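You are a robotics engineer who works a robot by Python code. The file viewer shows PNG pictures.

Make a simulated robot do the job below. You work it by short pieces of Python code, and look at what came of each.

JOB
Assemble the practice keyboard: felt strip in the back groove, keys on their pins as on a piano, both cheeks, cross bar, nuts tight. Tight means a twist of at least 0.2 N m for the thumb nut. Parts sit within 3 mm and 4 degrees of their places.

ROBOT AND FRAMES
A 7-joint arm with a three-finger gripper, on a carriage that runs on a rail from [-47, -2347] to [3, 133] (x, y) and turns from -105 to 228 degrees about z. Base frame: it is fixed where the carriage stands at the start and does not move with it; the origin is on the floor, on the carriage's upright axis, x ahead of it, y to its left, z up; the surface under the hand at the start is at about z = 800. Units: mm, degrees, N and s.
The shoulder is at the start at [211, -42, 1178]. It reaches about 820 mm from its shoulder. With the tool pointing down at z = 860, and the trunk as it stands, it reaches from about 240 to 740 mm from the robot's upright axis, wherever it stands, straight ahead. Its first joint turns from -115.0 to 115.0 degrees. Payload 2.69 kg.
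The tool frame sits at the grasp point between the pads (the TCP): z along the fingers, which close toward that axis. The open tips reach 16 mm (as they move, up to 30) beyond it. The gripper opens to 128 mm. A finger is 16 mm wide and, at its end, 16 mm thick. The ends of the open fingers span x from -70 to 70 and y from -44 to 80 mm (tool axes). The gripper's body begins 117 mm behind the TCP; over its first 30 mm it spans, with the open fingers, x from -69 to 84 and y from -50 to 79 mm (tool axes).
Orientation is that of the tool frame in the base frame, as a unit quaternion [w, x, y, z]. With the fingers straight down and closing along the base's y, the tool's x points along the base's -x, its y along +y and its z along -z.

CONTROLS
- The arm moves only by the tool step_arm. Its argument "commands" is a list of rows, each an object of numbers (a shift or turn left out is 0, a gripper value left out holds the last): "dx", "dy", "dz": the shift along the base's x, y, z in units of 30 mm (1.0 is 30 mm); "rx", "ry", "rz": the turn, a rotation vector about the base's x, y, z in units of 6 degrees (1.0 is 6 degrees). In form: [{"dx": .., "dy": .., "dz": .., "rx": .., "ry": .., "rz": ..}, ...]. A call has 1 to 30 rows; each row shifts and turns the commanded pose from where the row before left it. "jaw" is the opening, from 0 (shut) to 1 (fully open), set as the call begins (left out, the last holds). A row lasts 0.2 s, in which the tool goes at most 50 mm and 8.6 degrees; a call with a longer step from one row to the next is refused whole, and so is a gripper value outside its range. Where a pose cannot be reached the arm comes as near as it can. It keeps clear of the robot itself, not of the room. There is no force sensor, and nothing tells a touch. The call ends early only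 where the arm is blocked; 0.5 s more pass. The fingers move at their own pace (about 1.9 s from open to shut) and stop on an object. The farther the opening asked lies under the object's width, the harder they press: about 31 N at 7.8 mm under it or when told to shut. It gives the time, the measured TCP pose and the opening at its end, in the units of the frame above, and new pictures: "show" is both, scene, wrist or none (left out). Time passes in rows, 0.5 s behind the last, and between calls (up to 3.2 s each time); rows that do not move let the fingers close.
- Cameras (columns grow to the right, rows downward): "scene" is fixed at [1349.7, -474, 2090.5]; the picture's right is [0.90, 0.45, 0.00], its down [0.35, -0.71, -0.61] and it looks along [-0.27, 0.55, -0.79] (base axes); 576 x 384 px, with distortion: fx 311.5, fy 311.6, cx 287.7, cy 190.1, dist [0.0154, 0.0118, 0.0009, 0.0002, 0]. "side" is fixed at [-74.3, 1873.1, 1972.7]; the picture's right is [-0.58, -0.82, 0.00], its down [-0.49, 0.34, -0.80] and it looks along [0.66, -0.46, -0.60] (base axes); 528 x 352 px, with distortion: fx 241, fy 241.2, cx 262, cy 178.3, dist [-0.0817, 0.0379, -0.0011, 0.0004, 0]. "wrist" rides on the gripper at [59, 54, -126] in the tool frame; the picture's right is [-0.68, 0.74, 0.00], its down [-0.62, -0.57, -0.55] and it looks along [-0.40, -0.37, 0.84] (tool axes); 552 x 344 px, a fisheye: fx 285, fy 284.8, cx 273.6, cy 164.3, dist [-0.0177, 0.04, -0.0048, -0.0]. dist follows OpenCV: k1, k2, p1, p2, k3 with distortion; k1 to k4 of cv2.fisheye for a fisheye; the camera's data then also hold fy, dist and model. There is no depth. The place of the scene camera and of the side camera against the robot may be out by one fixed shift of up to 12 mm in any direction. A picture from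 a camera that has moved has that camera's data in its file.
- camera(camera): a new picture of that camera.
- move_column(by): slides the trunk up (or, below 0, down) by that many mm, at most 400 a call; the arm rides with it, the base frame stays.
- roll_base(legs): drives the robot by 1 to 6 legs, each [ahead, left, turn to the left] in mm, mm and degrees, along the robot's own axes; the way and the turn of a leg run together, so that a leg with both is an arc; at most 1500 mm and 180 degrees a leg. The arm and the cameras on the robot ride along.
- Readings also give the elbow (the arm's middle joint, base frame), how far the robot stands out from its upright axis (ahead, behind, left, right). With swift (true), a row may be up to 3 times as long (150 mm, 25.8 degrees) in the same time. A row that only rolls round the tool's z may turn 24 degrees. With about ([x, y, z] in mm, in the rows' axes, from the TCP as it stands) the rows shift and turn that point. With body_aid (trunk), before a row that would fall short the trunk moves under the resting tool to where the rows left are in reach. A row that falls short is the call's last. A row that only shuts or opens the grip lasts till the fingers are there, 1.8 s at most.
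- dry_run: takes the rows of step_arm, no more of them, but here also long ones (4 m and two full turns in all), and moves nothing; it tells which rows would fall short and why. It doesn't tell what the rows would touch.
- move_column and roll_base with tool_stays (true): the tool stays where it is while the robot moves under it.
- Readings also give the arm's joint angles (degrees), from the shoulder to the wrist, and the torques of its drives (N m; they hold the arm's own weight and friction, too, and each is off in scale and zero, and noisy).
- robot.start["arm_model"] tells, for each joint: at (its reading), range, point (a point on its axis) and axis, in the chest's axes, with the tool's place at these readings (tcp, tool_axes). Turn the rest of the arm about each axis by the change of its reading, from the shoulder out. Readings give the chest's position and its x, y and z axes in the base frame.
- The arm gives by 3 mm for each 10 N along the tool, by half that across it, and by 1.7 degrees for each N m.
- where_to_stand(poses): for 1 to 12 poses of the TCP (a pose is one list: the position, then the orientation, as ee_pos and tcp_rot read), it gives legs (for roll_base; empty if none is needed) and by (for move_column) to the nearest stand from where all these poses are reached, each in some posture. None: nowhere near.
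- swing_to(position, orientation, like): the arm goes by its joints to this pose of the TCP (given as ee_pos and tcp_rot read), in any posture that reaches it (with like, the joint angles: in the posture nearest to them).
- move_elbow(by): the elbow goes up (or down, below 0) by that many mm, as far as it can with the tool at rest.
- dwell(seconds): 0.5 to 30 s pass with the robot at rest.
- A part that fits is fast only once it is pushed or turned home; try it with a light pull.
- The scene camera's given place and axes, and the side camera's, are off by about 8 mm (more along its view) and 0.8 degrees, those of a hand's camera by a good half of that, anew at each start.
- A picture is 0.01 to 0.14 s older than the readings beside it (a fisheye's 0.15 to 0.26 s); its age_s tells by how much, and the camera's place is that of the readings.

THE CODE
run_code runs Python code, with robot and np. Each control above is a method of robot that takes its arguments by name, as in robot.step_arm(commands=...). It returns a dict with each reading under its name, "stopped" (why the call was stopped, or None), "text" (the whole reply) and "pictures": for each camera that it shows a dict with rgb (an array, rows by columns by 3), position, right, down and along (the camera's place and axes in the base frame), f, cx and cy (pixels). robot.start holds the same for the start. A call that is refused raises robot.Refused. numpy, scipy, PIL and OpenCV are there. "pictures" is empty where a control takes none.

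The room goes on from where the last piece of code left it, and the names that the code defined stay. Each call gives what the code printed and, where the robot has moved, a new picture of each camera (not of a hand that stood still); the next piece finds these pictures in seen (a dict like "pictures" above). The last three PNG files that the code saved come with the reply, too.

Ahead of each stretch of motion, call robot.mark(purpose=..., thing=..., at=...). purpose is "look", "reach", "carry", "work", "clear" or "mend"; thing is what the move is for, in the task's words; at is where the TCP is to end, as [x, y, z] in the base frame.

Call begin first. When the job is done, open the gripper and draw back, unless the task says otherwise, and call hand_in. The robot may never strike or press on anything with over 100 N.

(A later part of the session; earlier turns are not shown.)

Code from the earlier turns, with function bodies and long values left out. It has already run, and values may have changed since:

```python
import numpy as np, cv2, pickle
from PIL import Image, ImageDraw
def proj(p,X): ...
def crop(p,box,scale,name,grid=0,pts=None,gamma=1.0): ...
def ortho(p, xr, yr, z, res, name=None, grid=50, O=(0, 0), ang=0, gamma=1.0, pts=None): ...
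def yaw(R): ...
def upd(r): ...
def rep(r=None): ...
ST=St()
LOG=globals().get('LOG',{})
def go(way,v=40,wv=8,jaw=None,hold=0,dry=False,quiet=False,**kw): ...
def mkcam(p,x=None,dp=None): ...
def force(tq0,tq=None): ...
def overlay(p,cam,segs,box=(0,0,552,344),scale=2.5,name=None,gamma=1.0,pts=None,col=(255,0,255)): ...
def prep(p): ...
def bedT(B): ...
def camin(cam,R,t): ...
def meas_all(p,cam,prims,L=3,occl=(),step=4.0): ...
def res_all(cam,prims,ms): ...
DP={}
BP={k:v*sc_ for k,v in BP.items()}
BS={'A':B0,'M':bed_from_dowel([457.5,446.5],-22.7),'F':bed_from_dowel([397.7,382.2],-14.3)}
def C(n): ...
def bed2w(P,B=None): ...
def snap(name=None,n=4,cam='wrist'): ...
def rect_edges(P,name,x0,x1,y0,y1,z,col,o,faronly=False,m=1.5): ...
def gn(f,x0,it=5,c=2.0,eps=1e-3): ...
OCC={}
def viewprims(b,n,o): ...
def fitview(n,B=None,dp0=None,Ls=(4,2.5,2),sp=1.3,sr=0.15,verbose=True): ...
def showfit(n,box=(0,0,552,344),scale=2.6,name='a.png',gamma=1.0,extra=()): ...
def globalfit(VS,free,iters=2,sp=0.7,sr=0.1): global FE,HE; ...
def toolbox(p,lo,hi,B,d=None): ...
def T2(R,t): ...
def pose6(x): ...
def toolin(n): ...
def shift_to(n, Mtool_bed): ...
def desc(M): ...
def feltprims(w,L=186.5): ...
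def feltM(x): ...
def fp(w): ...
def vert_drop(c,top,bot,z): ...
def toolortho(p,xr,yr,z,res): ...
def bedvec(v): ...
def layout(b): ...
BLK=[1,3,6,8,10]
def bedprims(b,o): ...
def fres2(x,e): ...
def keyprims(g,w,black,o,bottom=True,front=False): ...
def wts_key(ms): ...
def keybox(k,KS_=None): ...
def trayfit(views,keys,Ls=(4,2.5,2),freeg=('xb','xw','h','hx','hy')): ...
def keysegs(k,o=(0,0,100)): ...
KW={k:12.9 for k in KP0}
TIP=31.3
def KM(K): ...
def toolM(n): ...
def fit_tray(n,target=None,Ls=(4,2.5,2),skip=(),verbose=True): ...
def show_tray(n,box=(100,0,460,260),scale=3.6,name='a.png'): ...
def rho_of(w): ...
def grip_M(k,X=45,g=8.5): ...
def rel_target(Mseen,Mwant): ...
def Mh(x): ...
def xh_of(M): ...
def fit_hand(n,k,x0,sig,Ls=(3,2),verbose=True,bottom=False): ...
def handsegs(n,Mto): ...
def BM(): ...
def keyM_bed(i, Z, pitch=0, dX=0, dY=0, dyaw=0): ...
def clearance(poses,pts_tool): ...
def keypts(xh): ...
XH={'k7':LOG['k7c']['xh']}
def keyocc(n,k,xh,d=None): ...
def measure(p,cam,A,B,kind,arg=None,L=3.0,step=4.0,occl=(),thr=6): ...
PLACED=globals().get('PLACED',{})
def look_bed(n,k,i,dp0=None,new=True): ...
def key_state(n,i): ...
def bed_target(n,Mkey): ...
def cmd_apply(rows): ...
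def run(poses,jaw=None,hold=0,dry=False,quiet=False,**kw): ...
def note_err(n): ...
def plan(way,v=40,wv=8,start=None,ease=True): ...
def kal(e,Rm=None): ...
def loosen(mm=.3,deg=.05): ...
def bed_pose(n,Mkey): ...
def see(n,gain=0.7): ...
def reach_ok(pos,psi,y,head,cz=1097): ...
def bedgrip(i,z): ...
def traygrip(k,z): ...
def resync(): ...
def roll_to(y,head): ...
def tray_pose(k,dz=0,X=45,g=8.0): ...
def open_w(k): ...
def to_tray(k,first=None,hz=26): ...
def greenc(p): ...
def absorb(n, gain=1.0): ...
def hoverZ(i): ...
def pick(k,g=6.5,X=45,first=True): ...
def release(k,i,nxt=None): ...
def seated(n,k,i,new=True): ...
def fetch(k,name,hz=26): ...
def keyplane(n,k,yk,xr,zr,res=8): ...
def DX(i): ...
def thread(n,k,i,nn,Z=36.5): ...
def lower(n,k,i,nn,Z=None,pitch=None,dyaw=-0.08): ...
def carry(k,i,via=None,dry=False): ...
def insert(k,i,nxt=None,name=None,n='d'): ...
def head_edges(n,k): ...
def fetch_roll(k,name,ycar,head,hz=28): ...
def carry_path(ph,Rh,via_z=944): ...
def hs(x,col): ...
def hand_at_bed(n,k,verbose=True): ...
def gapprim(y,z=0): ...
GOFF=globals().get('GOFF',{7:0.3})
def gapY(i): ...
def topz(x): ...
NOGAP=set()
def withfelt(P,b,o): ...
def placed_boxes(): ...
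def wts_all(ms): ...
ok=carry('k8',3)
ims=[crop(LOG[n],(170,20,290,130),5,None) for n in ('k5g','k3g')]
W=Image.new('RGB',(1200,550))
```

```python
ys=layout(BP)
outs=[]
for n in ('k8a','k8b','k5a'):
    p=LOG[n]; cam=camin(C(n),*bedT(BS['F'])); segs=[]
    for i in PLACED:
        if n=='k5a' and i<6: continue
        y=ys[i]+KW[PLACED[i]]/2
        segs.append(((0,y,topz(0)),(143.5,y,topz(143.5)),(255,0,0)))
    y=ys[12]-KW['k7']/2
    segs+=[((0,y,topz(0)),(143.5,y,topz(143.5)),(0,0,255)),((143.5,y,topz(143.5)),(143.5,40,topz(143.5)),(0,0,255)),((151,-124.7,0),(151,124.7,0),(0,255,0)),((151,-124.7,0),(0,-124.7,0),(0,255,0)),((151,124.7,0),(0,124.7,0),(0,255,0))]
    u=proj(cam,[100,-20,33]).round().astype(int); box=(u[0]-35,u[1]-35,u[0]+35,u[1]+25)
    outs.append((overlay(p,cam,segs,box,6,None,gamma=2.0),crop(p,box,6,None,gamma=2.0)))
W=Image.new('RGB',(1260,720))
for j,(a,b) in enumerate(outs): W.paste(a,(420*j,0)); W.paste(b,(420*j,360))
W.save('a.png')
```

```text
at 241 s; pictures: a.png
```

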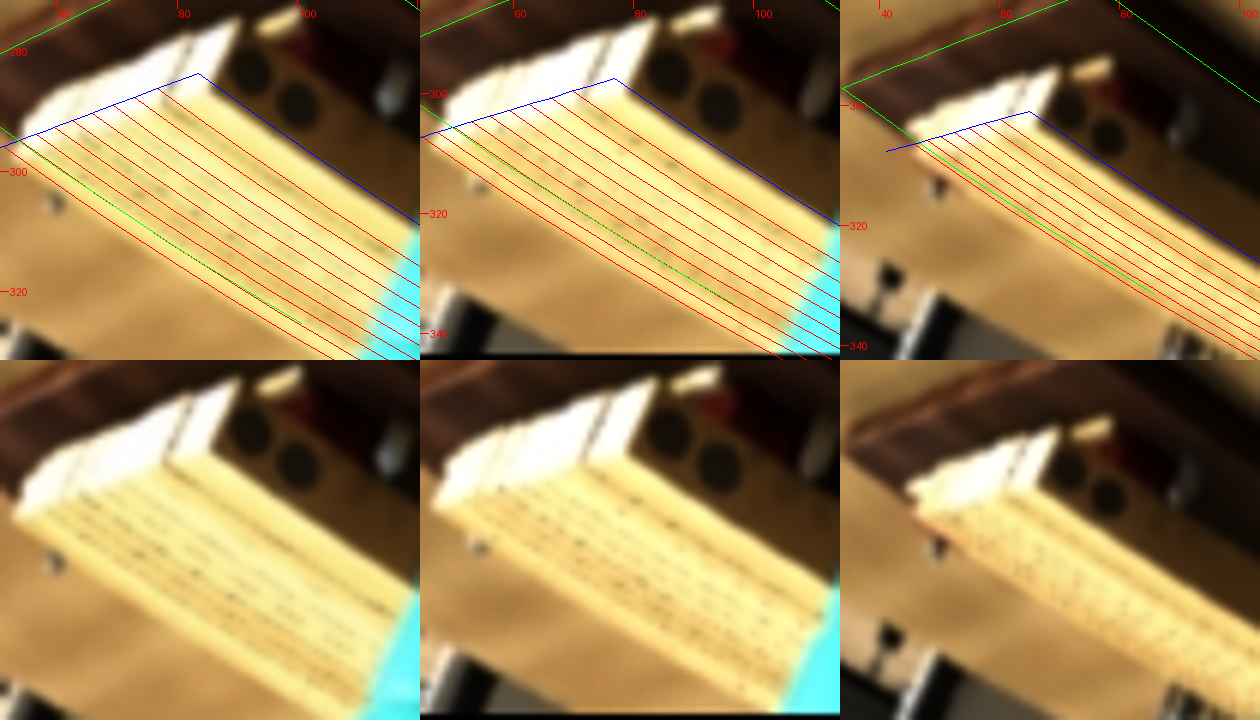

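```python
insert('k8',3,'k9','D')
```

```text
force [0.11 0.21 0.02]
k8e in hand change [-0.55  0.09  0.02  0.01  0.08 -0.01] mad 0.04
k8e dp [1.31 0.89 0.81 0.07 0.18 0.04] sd [0.1  0.13 0.09] n 260 mad 0.22
  D#: hole underside dX -0.79 dY 0.80 Z 37.28 | front dY 0.87 Z 37.50 | yaw -0.04 nose-down -0.12 roll 0.11
  seen-cmd [-0.94  0.97  0.71  0.11  0.04  0.  ]
aim Z 19.0 force [ 0.58 -0.03 -1.6 ]
k8f in hand change [-0.53  0.05 -0.    0.02 -0.03  0.  ] mad 0.04
k8f dp [ 1.63  0.51  0.37  0.17  0.17 -0.  ] sd [0.07 0.1  0.08] n 267 mad 0.3
  D#: hole underside dX 1.20 dY -0.17 Z 19.91 | front dY 0.15 Z 14.36 | yaw -0.17 nose-down 2.95 roll -0.23
  seen-cmd [ 0.6  -0.14  0.82 -0.18  0.21 -0.08]
opening 36.3
  seated D# [ 1.1   0.02  0.6  -0.09 -0.73 -0.02] {'h0': 1, 'h1': 1, 'h2': 1, 'h3': 1, 'Lb': 28}
26 every row is in reach
k9a dp [-0.55 -1.18  0.97  0.01 -0.03 -0.01] sdz 0.52 mad 0.02 186 ['k10', 'k9'] moved [ 0.11 -0.21  0.    0.11] {'L0': 25, 'L1': 2, 'Lw': 8, 'Lb': 25, 'R0': 24, 'R1': 12, 'Rw': 15, 'wb': 5, 'h0': 1, 'h1': 1, 'h2': 1, 'h3': 1}
  seen-cmd [-0.34 -0.85  0.57 -0.03  0.18  0.01]
at 250 s; pictures: scene, wrist, side, a.png, seat.png, tray.png
```

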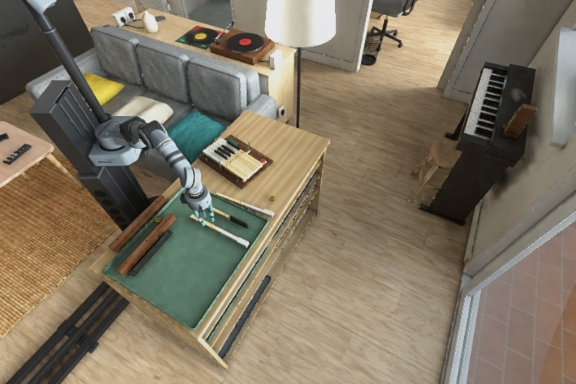

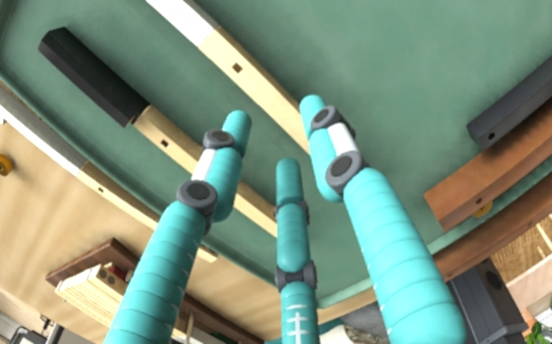

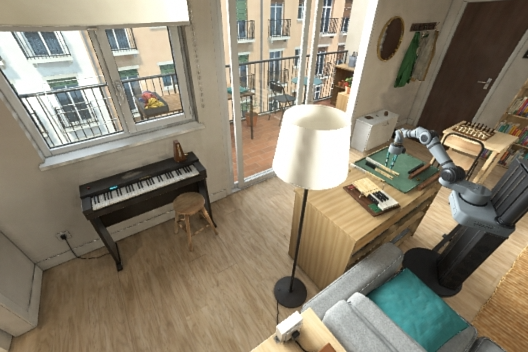

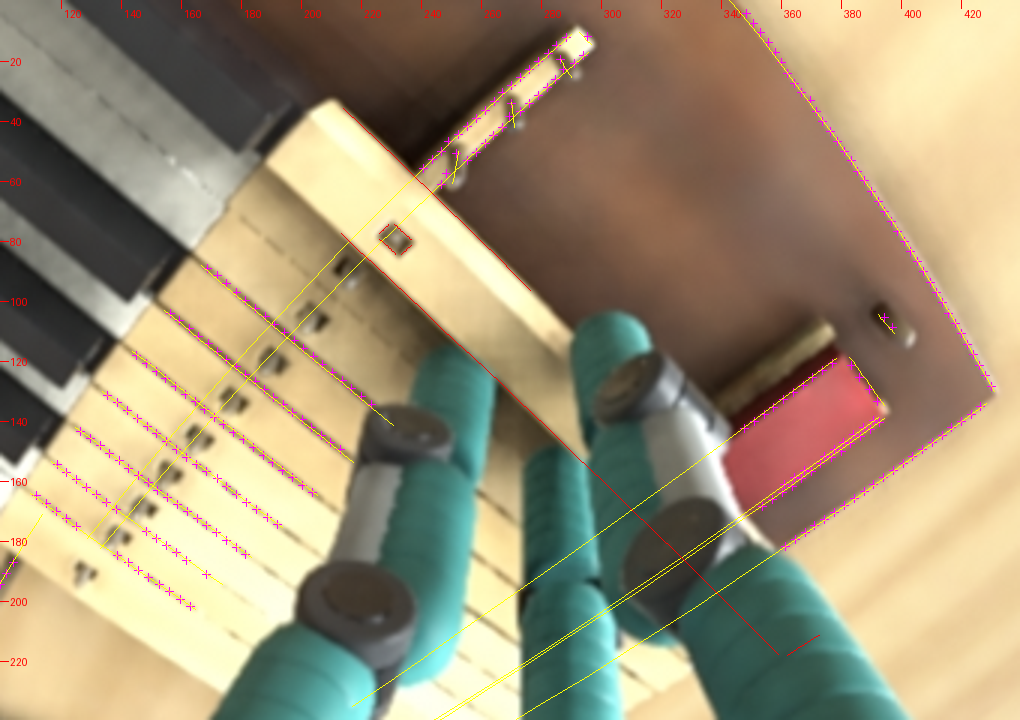

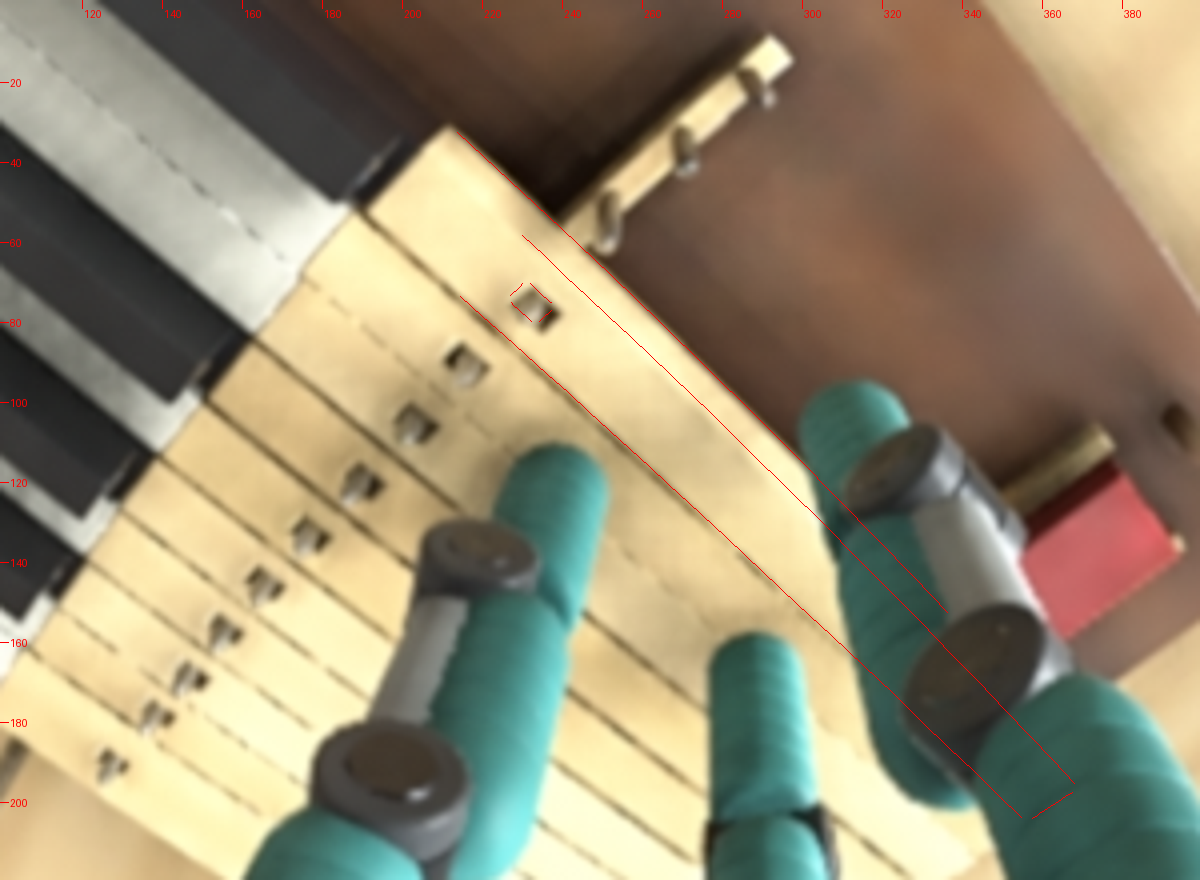

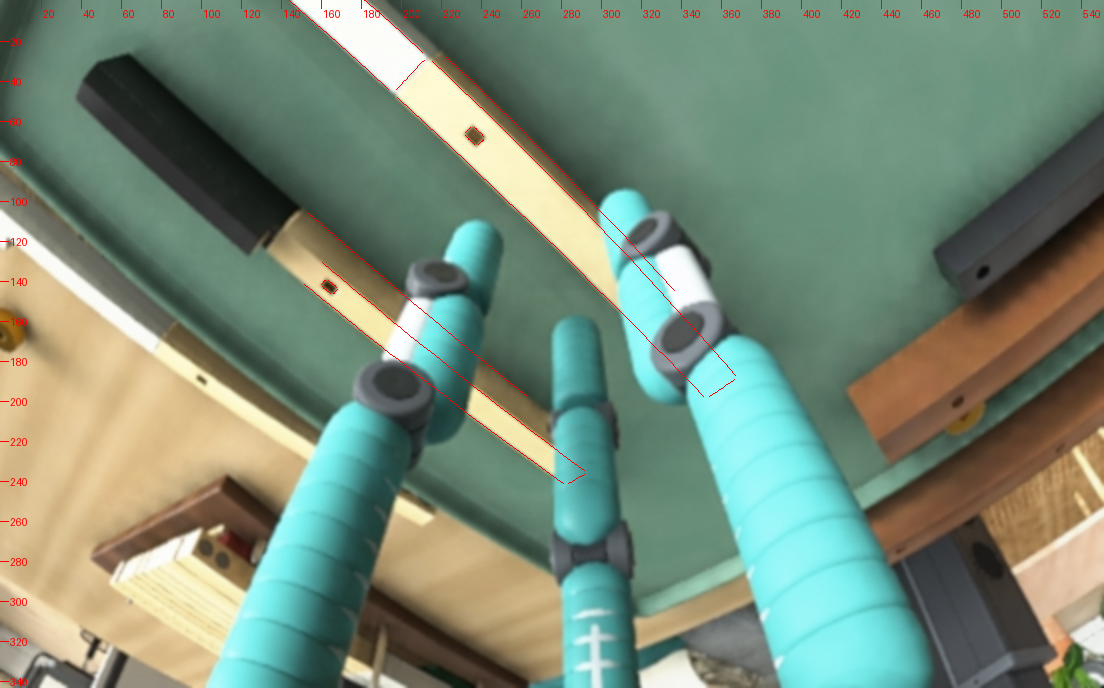

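```python
NOGAP.discard(4); NOGAP.add(4)
print(ST.r['text'][:1500])
print(robot.start['chest position'])
for i in (2,1,0):
    M=BM()@keyM_bed(i,46)@np.linalg.inv(Mh([46,4.3,25,0,0,0]))
    for y,h,cz in ((124.3,28.6,1098),(124.3,28.6,1140),(124.3,40,1098),(132,40,1098),(132,40,1140)):
        print(i,y,h,cz,[reach_ok(np.r_[M[:2,3],z],yaw(M[:3,:3]),y,h,cz) for z in (946,925,905,878)])
```

```text
time_s: 250.3
ee_pos: [660.8, 39.8, 876.2]
tcp_rot: [0.0, 1.0, -0.01, -0.001]
grip_width: 36.3
joint angles: [17.7, 28.7, 54.5, 64.2, -20.1, 72.2, 143.4]
joint torques: [-1.52, 2.0, -18.08, -6.01, -0.11, -0.26, -0.08]
elbow: [451.1, 105.8, 1236.8]
joints allow a turn about the tool's z of: [30.0, -330.0]
trunk travel left (down, up): [-715.0, 275.0]
robot x, y, heading: [-1.8, 124.3, 28.7]
stands out: [605.0, 1444.0, 249.0, 2386.0]
chest position: [1.8, 123.9, 1099.0]
chest axes: [[0.8765, 0.4814, 0.0], [-0.4814, 0.8765, 0.0], [-0.0001, 0.0, 1.0]]
[-0.2, -0.8, 1198.0]
2 124.3 28.6 1098 ['q4 31 q7 7 e 0.0', 'q4 35 q7 9 e 0.0', 'q4 38 q7 11 e 0.0', 'q4 41 q7 13 e 0.0']
2 124.3 28.6 1140 ['q4 38 q7 11 e 0.0', 'q4 41 q7 12 e 0.0', 'q4 42 q7 14 e 0.0', 'q4 43 q7 15 e 0.0']
2 124.3 40 1098 ['q4 29 q7 5 e 0.0', 'q4 33 q7 7 e 0.0', 'q4 36 q7 9 e 0.0', 'q4 38 q7 10 e 0.0']
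2 132 40 1098 ['q4 32 q7 5 e 0.0', 'q4 36 q7 7 e 0.0', 'q4 39 q7 8 e 0.0', 'q4 41 q7 10 e 0.0']
2 132 40 1140 ['q4 39 q7 8 e 0.0', 'q4 40 q7 10 e 0.0', 'q4 42 q7 11 e 0.0', 'q4 42 q7 12 e 0.0']
1 124.3 28.6 1098 ['q4 15 q7 5 e 2.4', 'q4 22 q7 8 e 0.0', 'q4 28 q7 10 e 0.0', 'q4 32 q7 13 e 0.0']
1 124.3 28.6 1140 ['q4 29 q7 10 e 0.0', 'q4 32 q7 12 e 0.0', 'q4 34 q7 14 e 0.0', 'q4 35 q7 15 e 0.0']
1 124.3 40 1098 ['q4 15 q7 4 e 2.8', 'q4 20 q7 6 e 0.0', 'q4 26 q7 9 e 0.0', 'q4 30 q7 11 e 0.0']
1 132 40 1098 ['q4 17 q7 3 e 0.0', 'q4 27 q7 7 e 0.0', 'q4 31 q7 9 e 0.0', 'q4 34 q7 10 e 0.0']
1 132 40 1140 ['q4 31 q7 9 e 0.0', 'q4 33 q7 10 e 0.0', 'q4 35 q7 11 e 0.0', 'q4 36 q7 13 e 0.0']
0 124.3 28.6 1098 ['q4 15 q7 6 e 9.2', 'q4 15 q7 8 e 5.7', 'q4 15 q7 9 e 3.0', 'q4 15 q7 11 e 0.3']
0 124.3 28.6 1140 ['q4 15 q7 9 e 2.9', 'q4 15 q7 10 e 0.7', 'q4 21 q7 13 e 0.0', 'q4 24 q7 15 e 0.0']
0 124.3 40 1098 ['q4 15 q7 5 e 9.5', 'q4 15 q7 7 e 6.1', 'q4 15 q7 8 e 3.4', 'q4 15 q7 10 e 0.6']
0 132 40 1098 ['q4 15 q7 4 e 6.5', 'q4 15 q7 6 e 3.1', 'q4 15 q7 7 e 0.3', 'q4 25 q7 10 e 0.0']
0 132 40 1140 ['q4 15 q7 7 e 0.2', 'q4 24 q7 10 e 0.0', 'q4 27 q7 12 e 0.0', 'q4 28 q7 13 e 0.0']
at 250 s; pictures: none, as the robot has not moved
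```

```python
for i in (1,0):
    M=BM()@keyM_bed(i,46)@np.linalg.inv(Mh([46,4.3,25,0,0,0]))
    for cz in (1150,1170,1190,1210):
        print(i,cz,[reach_ok(np.r_[M[:2,3],z],yaw(M[:3,:3]),124.3,28.6,cz) for z in (946,925,905,878)],reach_ok(tray_pose('k12')[0],3,124.3,28.6,cz))
pick('k9'); ok=carry('k9',2); print(ok)
```

```text
1 1150 ['q4 30 q7 11 e 0.0', 'q4 33 q7 13 e 0.0', 'q4 34 q7 14 e 0.0', 'q4 35 q7 16 e 0.0'] q4 47 q7 153 e 0.0
1 1170 ['q4 33 q7 13 e 0.0', 'q4 34 q7 14 e 0.0', 'q4 35 q7 15 e 0.0', 'q4 35 q7 17 e 0.0'] q4 46 q7 154 e 0.0
1 1190 ['q4 34 q7 14 e 0.0', 'q4 35 q7 15 e 0.0', 'q4 35 q7 16 e 0.0', 'q4 34 q7 18 e 0.0'] q4 45 q7 155 e 0.0
1 1210 ['q4 35 q7 15 e 0.0', 'q4 35 q7 16 e 0.0', 'q4 35 q7 17 e 0.0', 'q4 33 q7 18 e 0.0'] q4 43 q7 155 e 0.0
0 1150 ['q4 15 q7 10 e 1.8', 'q4 17 q7 12 e 0.0', 'q4 23 q7 14 e 0.0', 'q4 25 q7 16 e 0.0'] q4 47 q7 153 e 0.0
0 1170 ['q4 17 q7 11 e 0.0', 'q4 23 q7 14 e 0.0', 'q4 25 q7 15 e 0.0', 'q4 25 q7 17 e 0.0'] q4 46 q7 154 e 0.0
0 1190 ['q4 23 q7 14 e 0.0', 'q4 25 q7 15 e 0.0', 'q4 25 q7 16 e 0.0', 'q4 23 q7 18 e 0.0'] q4 45 q7 155 e 0.0
0 1210 ['q4 25 q7 15 e 0.0', 'q4 25 q7 16 e 0.0', 'q4 24 q7 17 e 0.0', 'q4 19 q7 18 e 0.0'] q4 43 q7 155 e 0.0
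  seen-cmd [-0.07 -0.74 -0.43 -0.21  0.06 -0.03]
before closing [44.83  4.22 24.34  0.21  0.06  0.08] force [ 0.19  0.24 -0.78]
opening 25.8
  seen-cmd [-0.07 -0.42 -0.35 -0.15  0.   -0.  ]
k9c in hand [45.36  4.45 24.35  0.17 -0.02 -0.05] sd [0.08 0.06 0.14 0.15 0.15 0.07] mad 0.06 {'L0': 28, 'Lw': 10, 'R0': 21, 'R1': 5, 'Rw': 18, 'wb': 5, 'h0': 1, 'h1': 1, 'h2': 1, 'h3': 1}
29 rows, clearance (np.float64(14.5), 18.25, -1)
every row is in reach
k9d in hand change [-0.67  0.03 -0.04 -0.05  0.   -0.  ] mad 0.07
k9d dp [2.17 0.82 0.45 0.01 0.19 0.05] sd [0.13 0.16 0.12] n 212 mad 0.29
  D: hole underside dX 1.18 dY 1.80 Z 49.66 | front dY 2.10 Z 50.59 | yaw -0.11 nose-down -0.34 roll -0.24
  seen-cmd [ 1.4   1.42 -0.61 -0.22  0.39 -0.11]
True
at 259 s; pictures: scene, wrist, side, hover.png
```

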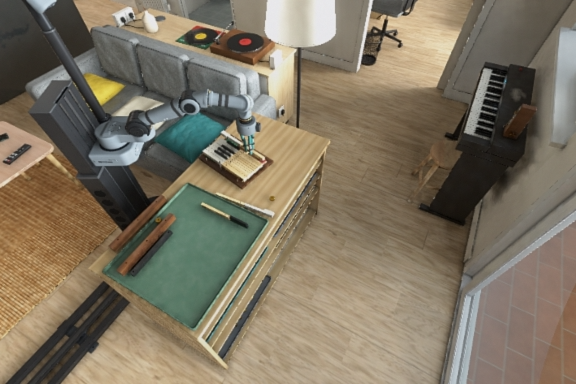

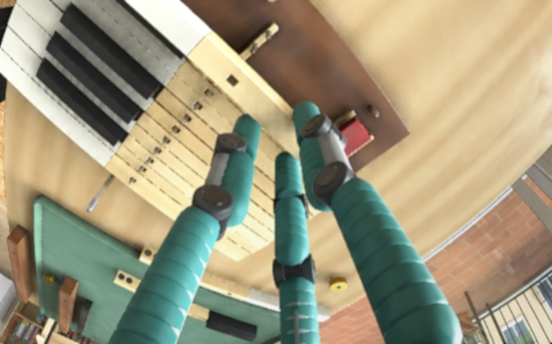

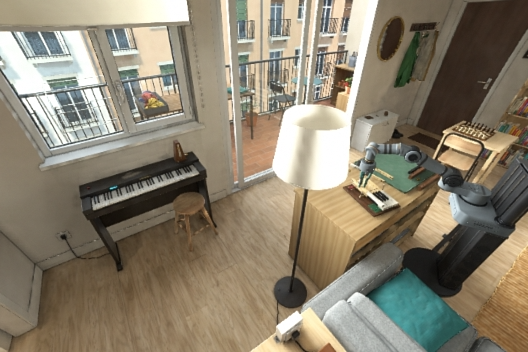

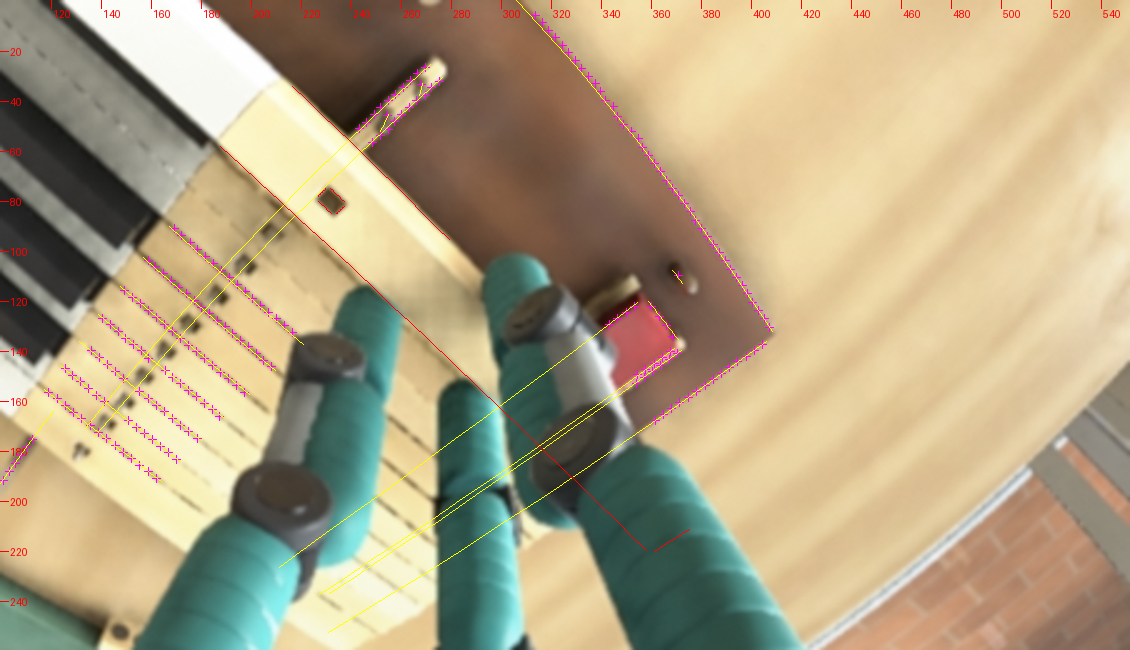

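```python
def resid(n):
    p=LOG[n]; cam=camin(C(n),*bedT(p['B']))
    print(n,' '.join('%s %.2f(%d)'%(k,np.median(res_all(cam,p['prims'],{k:m})),len(m)) for k,m in p['ms'].items()))
for n in ('k3e','k8d','k8e','k8f','k9d'): resid(n)
```

```text
k3e plB -0.01(24) plX -0.09(35) railF 0.41(21) railB -0.19(17) g1B -0.10(16) studN 0.21(6) d1X 1.11(1) F0 -0.20(4) F1 0.10(4) F2 0.43(4) F3 0.33(4) feltF -0.20(14) feltB 0.20(16) feltX -0.89(4) gap11 0.00(15) gap10 0.10(14) gap9 -0.10(16) gap8 -0.10(18) gap7 -0.40(16) gap6 0.50(18) gap5 0.80(16)
k8d plB 0.00(20) plX -0.09(36) railF 0.51(16) railB -0.29(16) railX 1.00(1) g1B -0.10(11) studN 0.25(6) d1X 0.91(1) F0 0.06(4) F1 0.57(4) F2 0.09(4) feltF -0.10(9) feltB 0.10(11) feltX -1.10(4) gap11 0.10(14) gap10 -0.00(15) gap9 -0.10(16) gap8 -0.20(17) gap7 -0.50(17) gap6 0.40(18) gap5 0.70(18)
k8e plB 0.01(20) plX -0.12(38) railF 0.54(16) railB -0.21(14) railX 1.01(1) g1B -0.20(12) studN 0.28(6) d1X 0.99(1) F0 -0.11(4) F1 0.39(4) F2 0.80(4) feltF -0.21(9) feltB 0.20(11) feltX -1.11(4) gap11 0.11(16) gap10 0.00(13) gap9 -0.20(17) gap8 -0.20(17) gap7 -0.40(18) gap6 0.40(17) gap5 0.80(18)
k8f plB 0.30(21) plX -0.19(38) railF 0.31(17) railB -0.19(16) railX 1.11(1) g1B -0.30(13) studN 0.34(6) d1X 0.91(2) F0 -0.19(4) F1 0.27(4) F2 1.16(4) feltF -0.30(10) feltB 0.20(9) feltX -1.09(4) gap11 0.10(13) gap10 0.10(13) gap9 -0.10(18) gap8 -0.20(18) gap7 -0.50(19) gap6 0.40(19) gap5 0.80(18)
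k9d plB -0.00(14) plX -0.08(40) railF 0.60(10) railB -0.30(10) g1B -0.20(6) studN 0.23(6) d1X 0.61(1) F0 0.49(4) F1 0.92(4) feltF -0.11(4) feltB 0.10(5) feltX -0.34(4) gap11 -0.00(14) gap10 -0.00(13) gap9 -0.10(13) gap8 -0.10(15) gap7 -0.30(16) gap6 0.40(17) gap5 0.71(16)
at 259 s; pictures: none, as the robot has not moved
```

```python
def gapcal(views,idx):
    acc={i:[] for i in idx}
    for n in views:
        p=prep(LOG[n]); cam=camin(C(n),*bedT(p['B']))
        for i in idx:
            if 'gap%d'%i not in p['ms']: continue
            ms={'g':p['ms']['gap%d'%i]}; y=gapY(i); f=lambda y:{'g':((-24,y,topz(-24)),(30,y,topz(30)),'pin',0.3)}
            r0=res_all(cam,f(y),ms); r1=res_all(cam,f(y+1),ms); acc[i].append(np.median(-r0/(r1-r0)))
    print({i:np.round(v,2).tolist() for i,v in acc.items()})
    for i,v in acc.items():
        if v: GOFF[i]=GOFF.get(i,0)+np.median(v)
def refit(n):
    p=LOG[n]; keep=set(p['prims']); d=DP[n]
    prims={k:v for k,v in viewprims(BP,n,camin(C(n),*bedT(p['B']))['position']).items() if k in keep}
    for L in (2,2):
        ms=meas_all(p,camin(mkcam(p,None,d),*bedT(p['B'])),prims,L,OCC.get(n,())); w=wts_all(ms)
        d,Cv=gn(lambda d:(res_all(camin(mkcam(p,None,d),*bedT(p['B'])),prims,ms)*w/0.35,np.r_[d[:3]/1.3,d[3:]/.15]),d,c=2)
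    DP[n]=d; p['ms']=ms; p['prims']=prims
V=('k5d','k5e','k5f','k3d','k3e','k3f','k8d','k8e','k8f')
for it in range(3):
    gapcal(V,range(5,12))
    for n in V: refit(n)
print(GOFF)
look_bed('k9d','k9',2,new=False)
for n in ('k3e','k8e','k9d'): resid(n)
```

```text
{5: [0.56, 0.56, 0.59, 0.52, 0.59, 0.56], 6: [0.44, 0.39, 0.24, 0.36, 0.28, 0.32, 0.32, 0.3], 7: [-0.24, -0.23, -0.28, -0.33, -0.32, -0.34, -0.43, -0.34, -0.41], 8: [-0.0, -0.0, -0.08, -0.17, -0.09, -0.17, -0.19, -0.18, -0.18], 9: [-0.0, -0.05, -0.08, -0.09, -0.09, -0.13, -0.1, -0.19, -0.1], 10: [0.09, 0.13, 0.09, 0.05, 0.1, 0.1, -0.0, 0.0, 0.1], 11: [0.1, 0.09, 0.19, 0.21, 0.0, 0.21, 0.11, 0.12, 0.11]}
{5: [0.06, 0.13, 0.07, 0.14, 0.13], 6: [0.08, -0.0, -0.0, 0.07, 0.07, 0.07, 0.07, 0.07], 7: [0.0, 0.08, -0.0, 0.08, -0.0, 0.03, -0.0, 0.07, -0.0], 8: [0.09, 0.17, 0.07, -0.0, 0.12, 0.08, 0.09, -0.0, 0.09], 9: [0.0, 0.01, -0.0, 0.05, -0.0, -0.01, -0.0, -0.0, -0.0], 10: [-0.09, 0.01, -0.0, 0.0, -0.0, -0.01, -0.11, -0.1, -0.0], 11: [0.0, -0.09, 0.09, 0.01, -0.11, -0.01, -0.0, 0.0, -0.0]}
{5: [-0.0, 0.06, -0.01, 0.04, 0.07], 6: [0.07, -0.0, -0.01, 0.07, 0.07, 0.04, 0.09, 0.07], 7: [0.07, 0.08, 0.07, 0.07, 0.08, 0.07, -0.0, 0.09, 0.0], 8: [-0.0, 0.08, -0.0, -0.01, 0.09, -0.0, 0.0, 0.01, 0.0], 9: [0.08, 0.04, -0.0, 0.08, 0.0, -0.0, 0.0, 0.01, 0.0], 10: [-0.1, 0.04, 0.0, -0.01, 0.0, 0.0, -0.1, -0.09, 0.0], 11: [-0.0, -0.01, 0.1, 0.1, -0.1, 0.0, 0.01, 0.01, 0.0]}
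{7: np.float64(0.053592602754450214), 5: np.float64(0.7344197070971382), 6: np.float64(0.4572079651148387), 8: np.float64(-0.07788094198531452), 9: np.float64(-0.08981785391147379), 10: np.float64(0.08784148480453312), 11: np.float64(0.11678157744930401)}
k9d in hand change [-0.67  0.03 -0.04 -0.05  0.   -0.  ] mad 0.07
k9d dp [ 2.18  1.17  0.33 -0.17  0.16  0.03] sd [0.13 0.15 0.12] n 211 mad 0.1
  D: hole underside dX 1.17 dY 2.03 Z 49.48 | front dY 2.41 Z 50.21 | yaw -0.14 nose-down -0.27 roll -0.42
k3e plB 0.05(24) plX -0.10(34) railF 0.40(21) railB -0.20(16) g1B -0.10(16) studN 0.20(6) d1X 1.10(1) F0 -0.36(4) F1 -0.04(4) F2 0.27(4) F3 0.16(4) feltF -0.20(14) feltB 0.20(16) feltX -0.80(4) gap11 -0.10(15) gap10 0.10(14) gap9 0.10(16) gap8 0.10(18) gap7 -0.00(17) gap6 0.05(18) gap5 -0.00(17)
k8e plB -0.00(20) plX -0.10(38) railF 0.50(16) railB -0.20(13) railX 1.20(1) g1B -0.20(12) studN 0.25(6) d1X 1.10(1) F0 -0.32(4) F1 0.16(4) F2 0.56(4) feltF -0.20(9) feltB 0.20(11) feltX -1.00(4) gap11 -0.00(16) gap10 -0.00(13) gap9 -0.00(17) gap8 -0.00(17) gap7 0.05(18) gap6 -0.00(17) gap5 0.05(18)
k9d plB 0.00(14) plX -0.00(40) railF 0.61(10) railB -0.39(10) g1B -0.15(6) studN 0.18(6) d1X 0.60(1) F0 0.21(4) F1 0.69(4) feltF -0.10(4) feltB 0.10(5) feltX -0.25(4) gap11 -0.10(14) gap10 -0.10(13) gap9 0.05(12) gap8 0.10(15) gap7 0.10(16) gap6 0.10(17) gap5 0.10(16)
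at 259 s; pictures: none, as the robot has not moved
```

```python
insert('k9',2,'k10','C#')
```

```text
force [ 0.15 -0.03 -0.09]
k9e in hand change [-0.65  0.05 -0.02 -0.05  0.03 -0.  ] mad 0.06
k9e dp [ 2.08  1.19  0.44 -0.06  0.02  0.06] sd [0.11 0.11 0.11] n 235 mad 0.19
  D: hole underside dX -0.01 dY 0.73 Z 35.43 | front dY 1.17 Z 35.14 | yaw -0.16 nose-down 0.11 roll -0.12
  seen-cmd [ 0.36  0.65 -0.95 -0.14 -0.1  -0.11]
aim Z 20.3 force [-1.58 -0.37 -2.34]
k9f in hand change [-0.67  0.02 -0.04 -0.04 -0.05  0.01] mad 0.06
k9f dp [ 1.12  2.12  0.5  -0.07  0.29  0.07] sd [0.08 0.09 0.1 ] n 242 mad 0.1
  D: hole underside dX -0.36 dY 0.43 Z 19.64 | front dY 0.54 Z 13.35 | yaw -0.04 nose-down 2.32 roll 0.06
  seen-cmd [-0.1   0.48 -0.84  0.13  0.23  0.05]
opening 36.0
  seated D [ 0.66  0.44 -1.21 -0.05  0.58  0.03] {'wb': 5, 'h0': 1, 'h1': 1, 'h2': 1, 'h3': 1, 'Lb': 37}
27 every row is in reach
k10a dp [ 0.53 -1.25  0.86  0.02 -0.04 -0.03] sdz 0.53 mad 0.05 216 ['k10', 'k12'] moved [ 0.43 -0.56  0.    0.04] {'L0': 18, 'L1': 5, 'Lb': 27, 'R0': 17, 'R1': 12, 'h0': 1, 'h1': 1, 'h2': 1, 'h3': 1}
  seen-cmd [-1.48 -1.66 -1.06 -0.04  0.26 -0.15]
at 270 s; pictures: scene, wrist, side, a.png, seat.png, tray.png
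```

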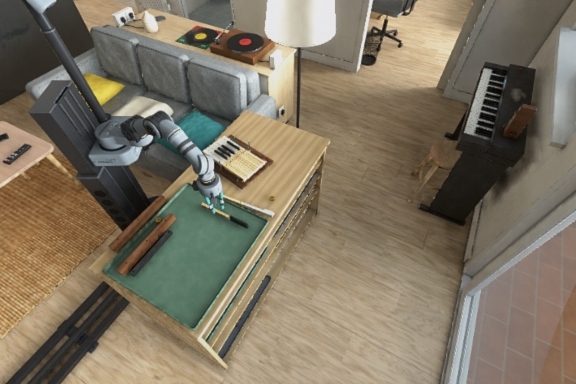

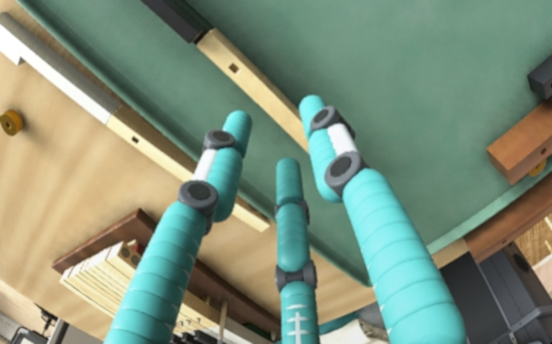

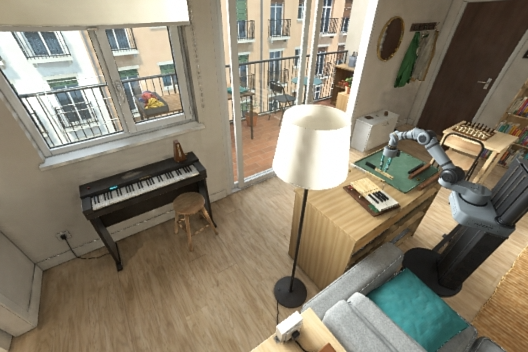

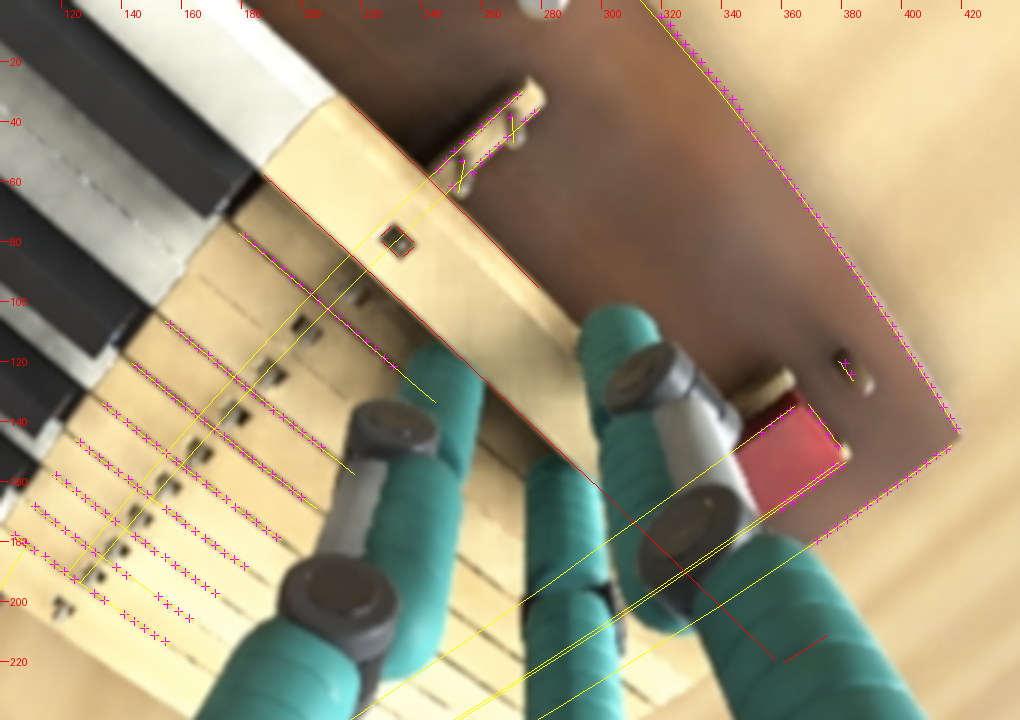

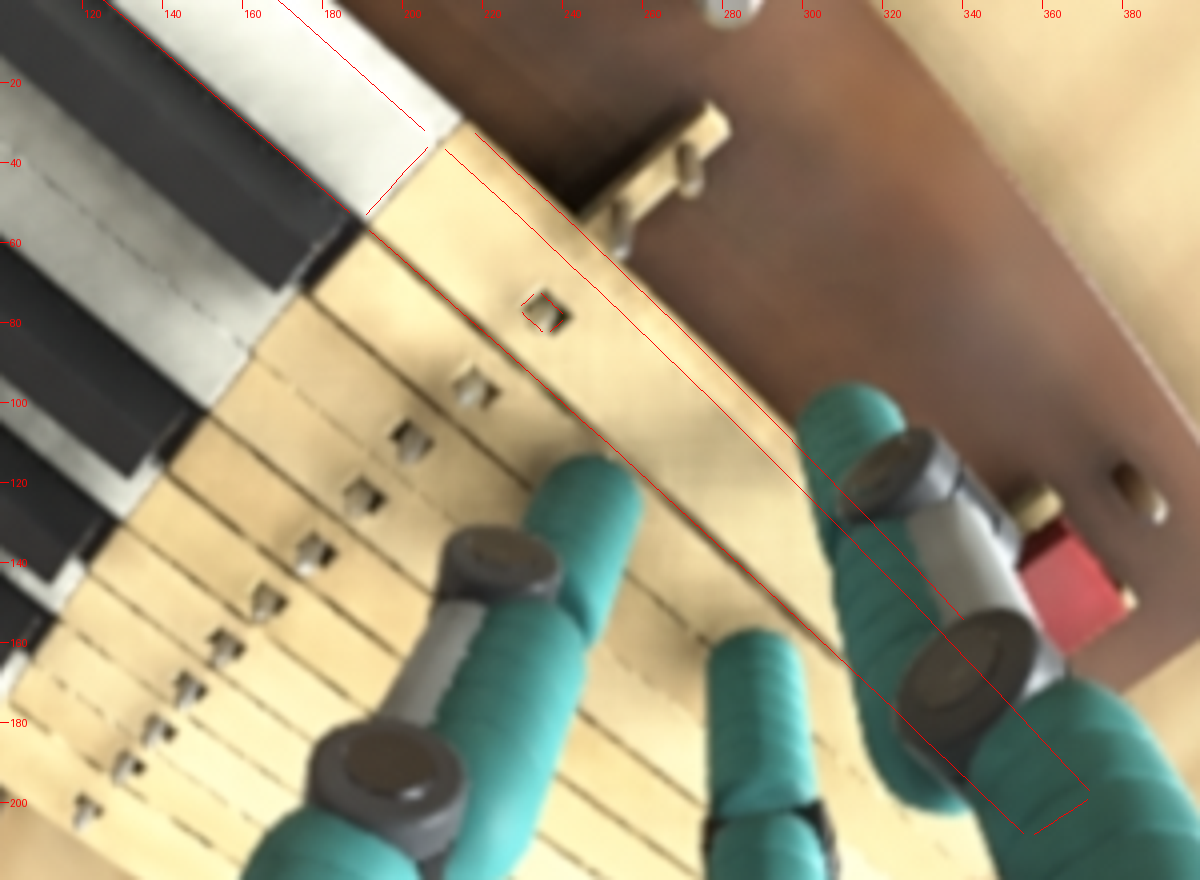

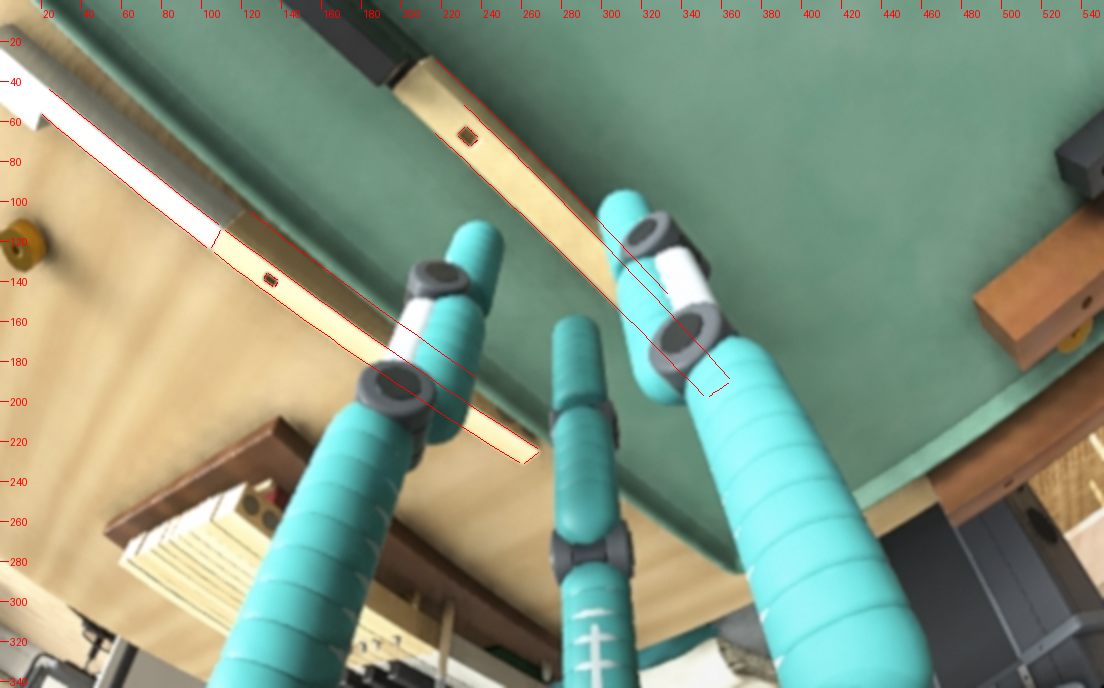

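```python
src='''
def lower(n,k,i,nn,Z=None,pitch=None,dyaw=-0.08):
    g=TIP-XH[k][2]; pitch=pitch or (3.0 if i in BLK else 2.5)
    Z=Z or 33.4+1.5-20-20*np.tan(np.radians(pitch))+g
    p1,R1=bed_pose(n,keyM_bed(i,Z+8,pitch,DX(i)+.1,0,dyaw)); p2,R2=bed_pose(n,keyM_bed(i,Z,pitch,DX(i)+.1,0,dyaw))
    go([(p1,R1,4),(p2,R2,2.6)],wv=1.5,hold=1,quiet=True); F=force(LOG[n]['tq']); print('aim Z %.1f'%Z,'force',F)
    M=look_bed(nn,k,i); see(nn,0.45)
    showfit(nn,(100,0,440,240),3,extra=handsegs(nn,toolin(nn)))
    fz=(M@[BP['xb'] if i in BLK else BP['xw'],0,-20,1])[2]
    return fz,F
'''
open('lib36.py','w').write(src); exec(src)
gapcal(('k9e','k9f','k9g'),[3]); gapcal(('k9g',),[2])
pick('k10',g=6.0)
M=BM()@keyM_bed(1,20)@np.linalg.inv(Mh(XH['k10']))
robot.mark(purpose='carry',thing='key C#',at=M[:3,3].tolist())
off=ST.cp-ST.p; cR=ST.cR.copy()
r=upd(robot.move_column(by=70)); rep(r); resync()
ok=carry('k10',1); print(ok)
```

```text
{3: [0.07, 0.14, -0.0]}
{2: [0.37]}
  seen-cmd [ 0.44 -1.16  1.16  0.12 -0.12 -0.08]
before closing [44.69  3.13 26.55 -0.12 -0.12 -0.1 ] force [ 0.68  0.26 -1.16]
opening 21.8
  seen-cmd [ 0.29 -0.62 -0.24 -0.01 -0.06  0.01]
k10c in hand [44.27  4.14 25.78 -0.1  -0.1  -0.14] sd [0.08 0.07 0.15 0.15 0.15 0.13] mad 0.15 {'L0': 19, 'R0': 13, 'R1': 4, 'h0': 1, 'h1': 1, 'h2': 1, 'h3': 1}
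t 273.3 p [664.3, 118.4, 922.0] yaw 358.74 z-axis [0.   0.11] w 21.8 stop None
   q [14.9, 23.1, 53.7, 72.2, -16.9, 63.3, 154.7] tq [-1.21, 1.42, -18.1, -6.29, -0.18, -0.12, -0.17] base [-1.8, 124.3, 28.7] chest z 1168.9
28 rows, clearance (np.float64(14.7), 17.0, -1)
every row is in reach
k10d in hand change [-0.59  0.13  0.03  0.04 -0.    0.  ] mad 0.09
k10d dp [ 1.52  0.72 -0.53 -0.06  0.02 -0.02] sd [0.14 0.13 0.14] n 226 mad 0.2
  C#: hole underside dX 1.45 dY 1.10 Z 47.09 | front dY 0.92 Z 46.62 | yaw 0.10 nose-down 0.25 roll -0.29
  seen-cmd [ 0.49  0.98  1.33 -0.3  -0.19  0.1 ]
True
at 279 s; pictures: scene, wrist, side, hover.png
```

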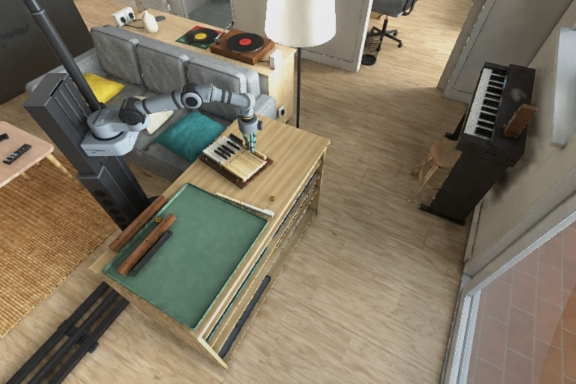

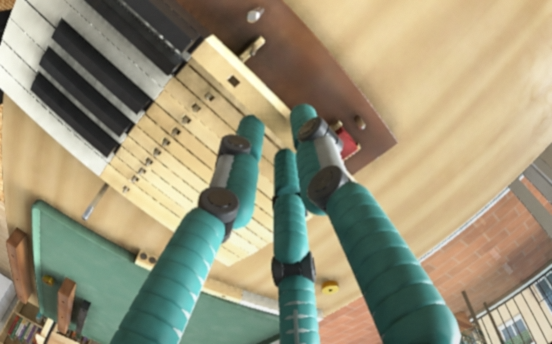

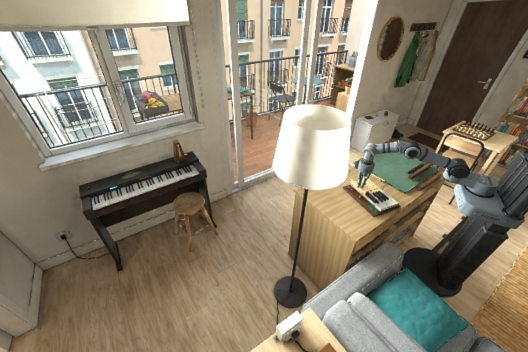

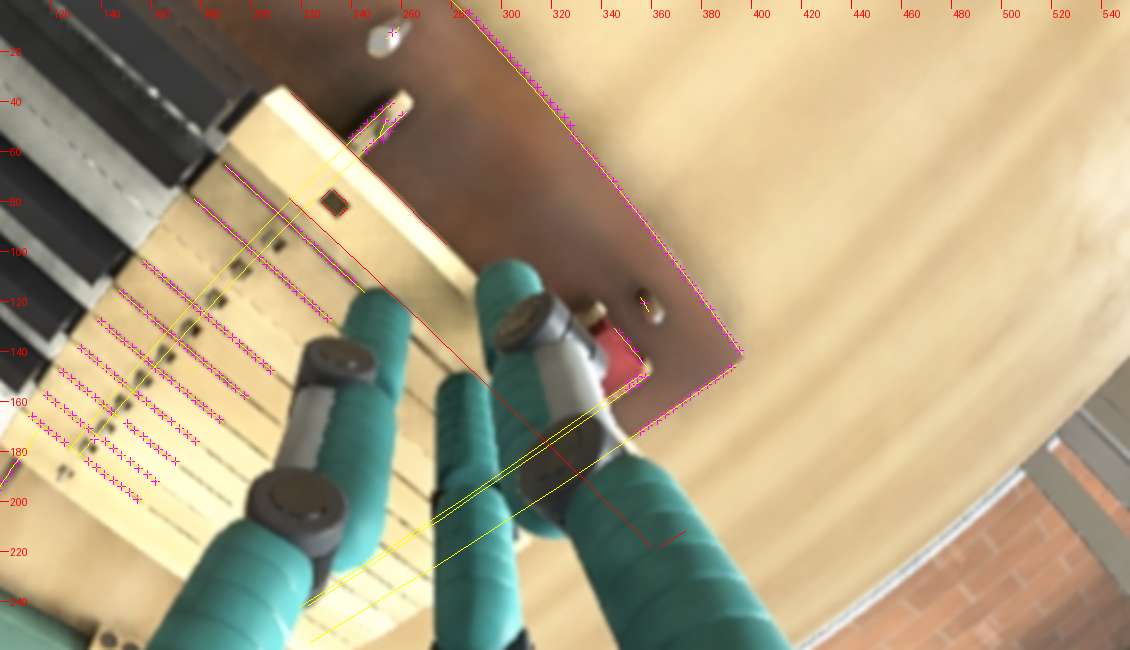

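```python
resid('k10d')
insert('k10',1,'k12')
ims=[]
for n in ('e_way','k10a','k10b','k10d'):
    ims.append(ortho(C(n),(560,800),(160,240),812,4,None,grid=20))
W=Image.new('RGB',(960,1280))
for j,im in enumerate(ims): W.paste(im,(0,320*j))
W.save('rim.png')
```

```text
k10d plB -0.01(12) plX -0.25(44) railF 0.41(6) railB -0.34(6) g1B -0.30(3) studN 0.30(5) studX -0.21(1) d1X 0.20(1) F0 1.44(4) feltB 0.10(2) feltX 0.20(4) gap11 0.00(12) gap10 -0.10(14) gap9 0.10(14) gap8 -0.00(14) gap7 0.05(16) gap6 -0.00(16) gap5 -0.10(17) gap3 -0.05(18) gap2 -0.00(17)
force [ 0.38  0.89 -0.19]
k10e in hand change [-0.6   0.09  0.01  0.03  0.01 -0.  ] mad 0.07
k10e dp [ 0.1   0.24  0.66 -0.09 -0.01 -0.03] sd [0.14 0.11 0.13] n 227 mad 0.2
  C#: hole underside dX -1.06 dY 0.93 Z 36.43 | front dY 0.79 Z 36.59 | yaw 0.07 nose-down -0.09 roll 0.10
  seen-cmd [-1.15  1.27 -0.16  0.11  0.05  0.12]
aim Z 19.4 force [ 0.25 -0.43 -1.05]
k10f in hand change [-0.61  0.06 -0.    0.03 -0.04  0.01] mad 0.04
k10f dp [ 0.8   0.69  1.53 -0.16 -0.04  0.  ] sd [0.1  0.09 0.12] n 229 mad 0.12
  C#: hole underside dX -0.04 dY 0.70 Z 20.12 | front dY 0.46 Z 14.67 | yaw 0.13 nose-down 2.89 roll 0.15
  seen-cmd [-0.44  0.88  0.61  0.18  0.13  0.22]
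opening 31.1
  seated C# [-0.07  0.03  0.36 -0.07 -0.42 -0.01] {'h0': 1, 'h1': 1, 'h2': 1, 'h3': 1, 'Lb': 27}
at 283 s; pictures: scene, wrist, side, a.png, seat.png, rim.png
```

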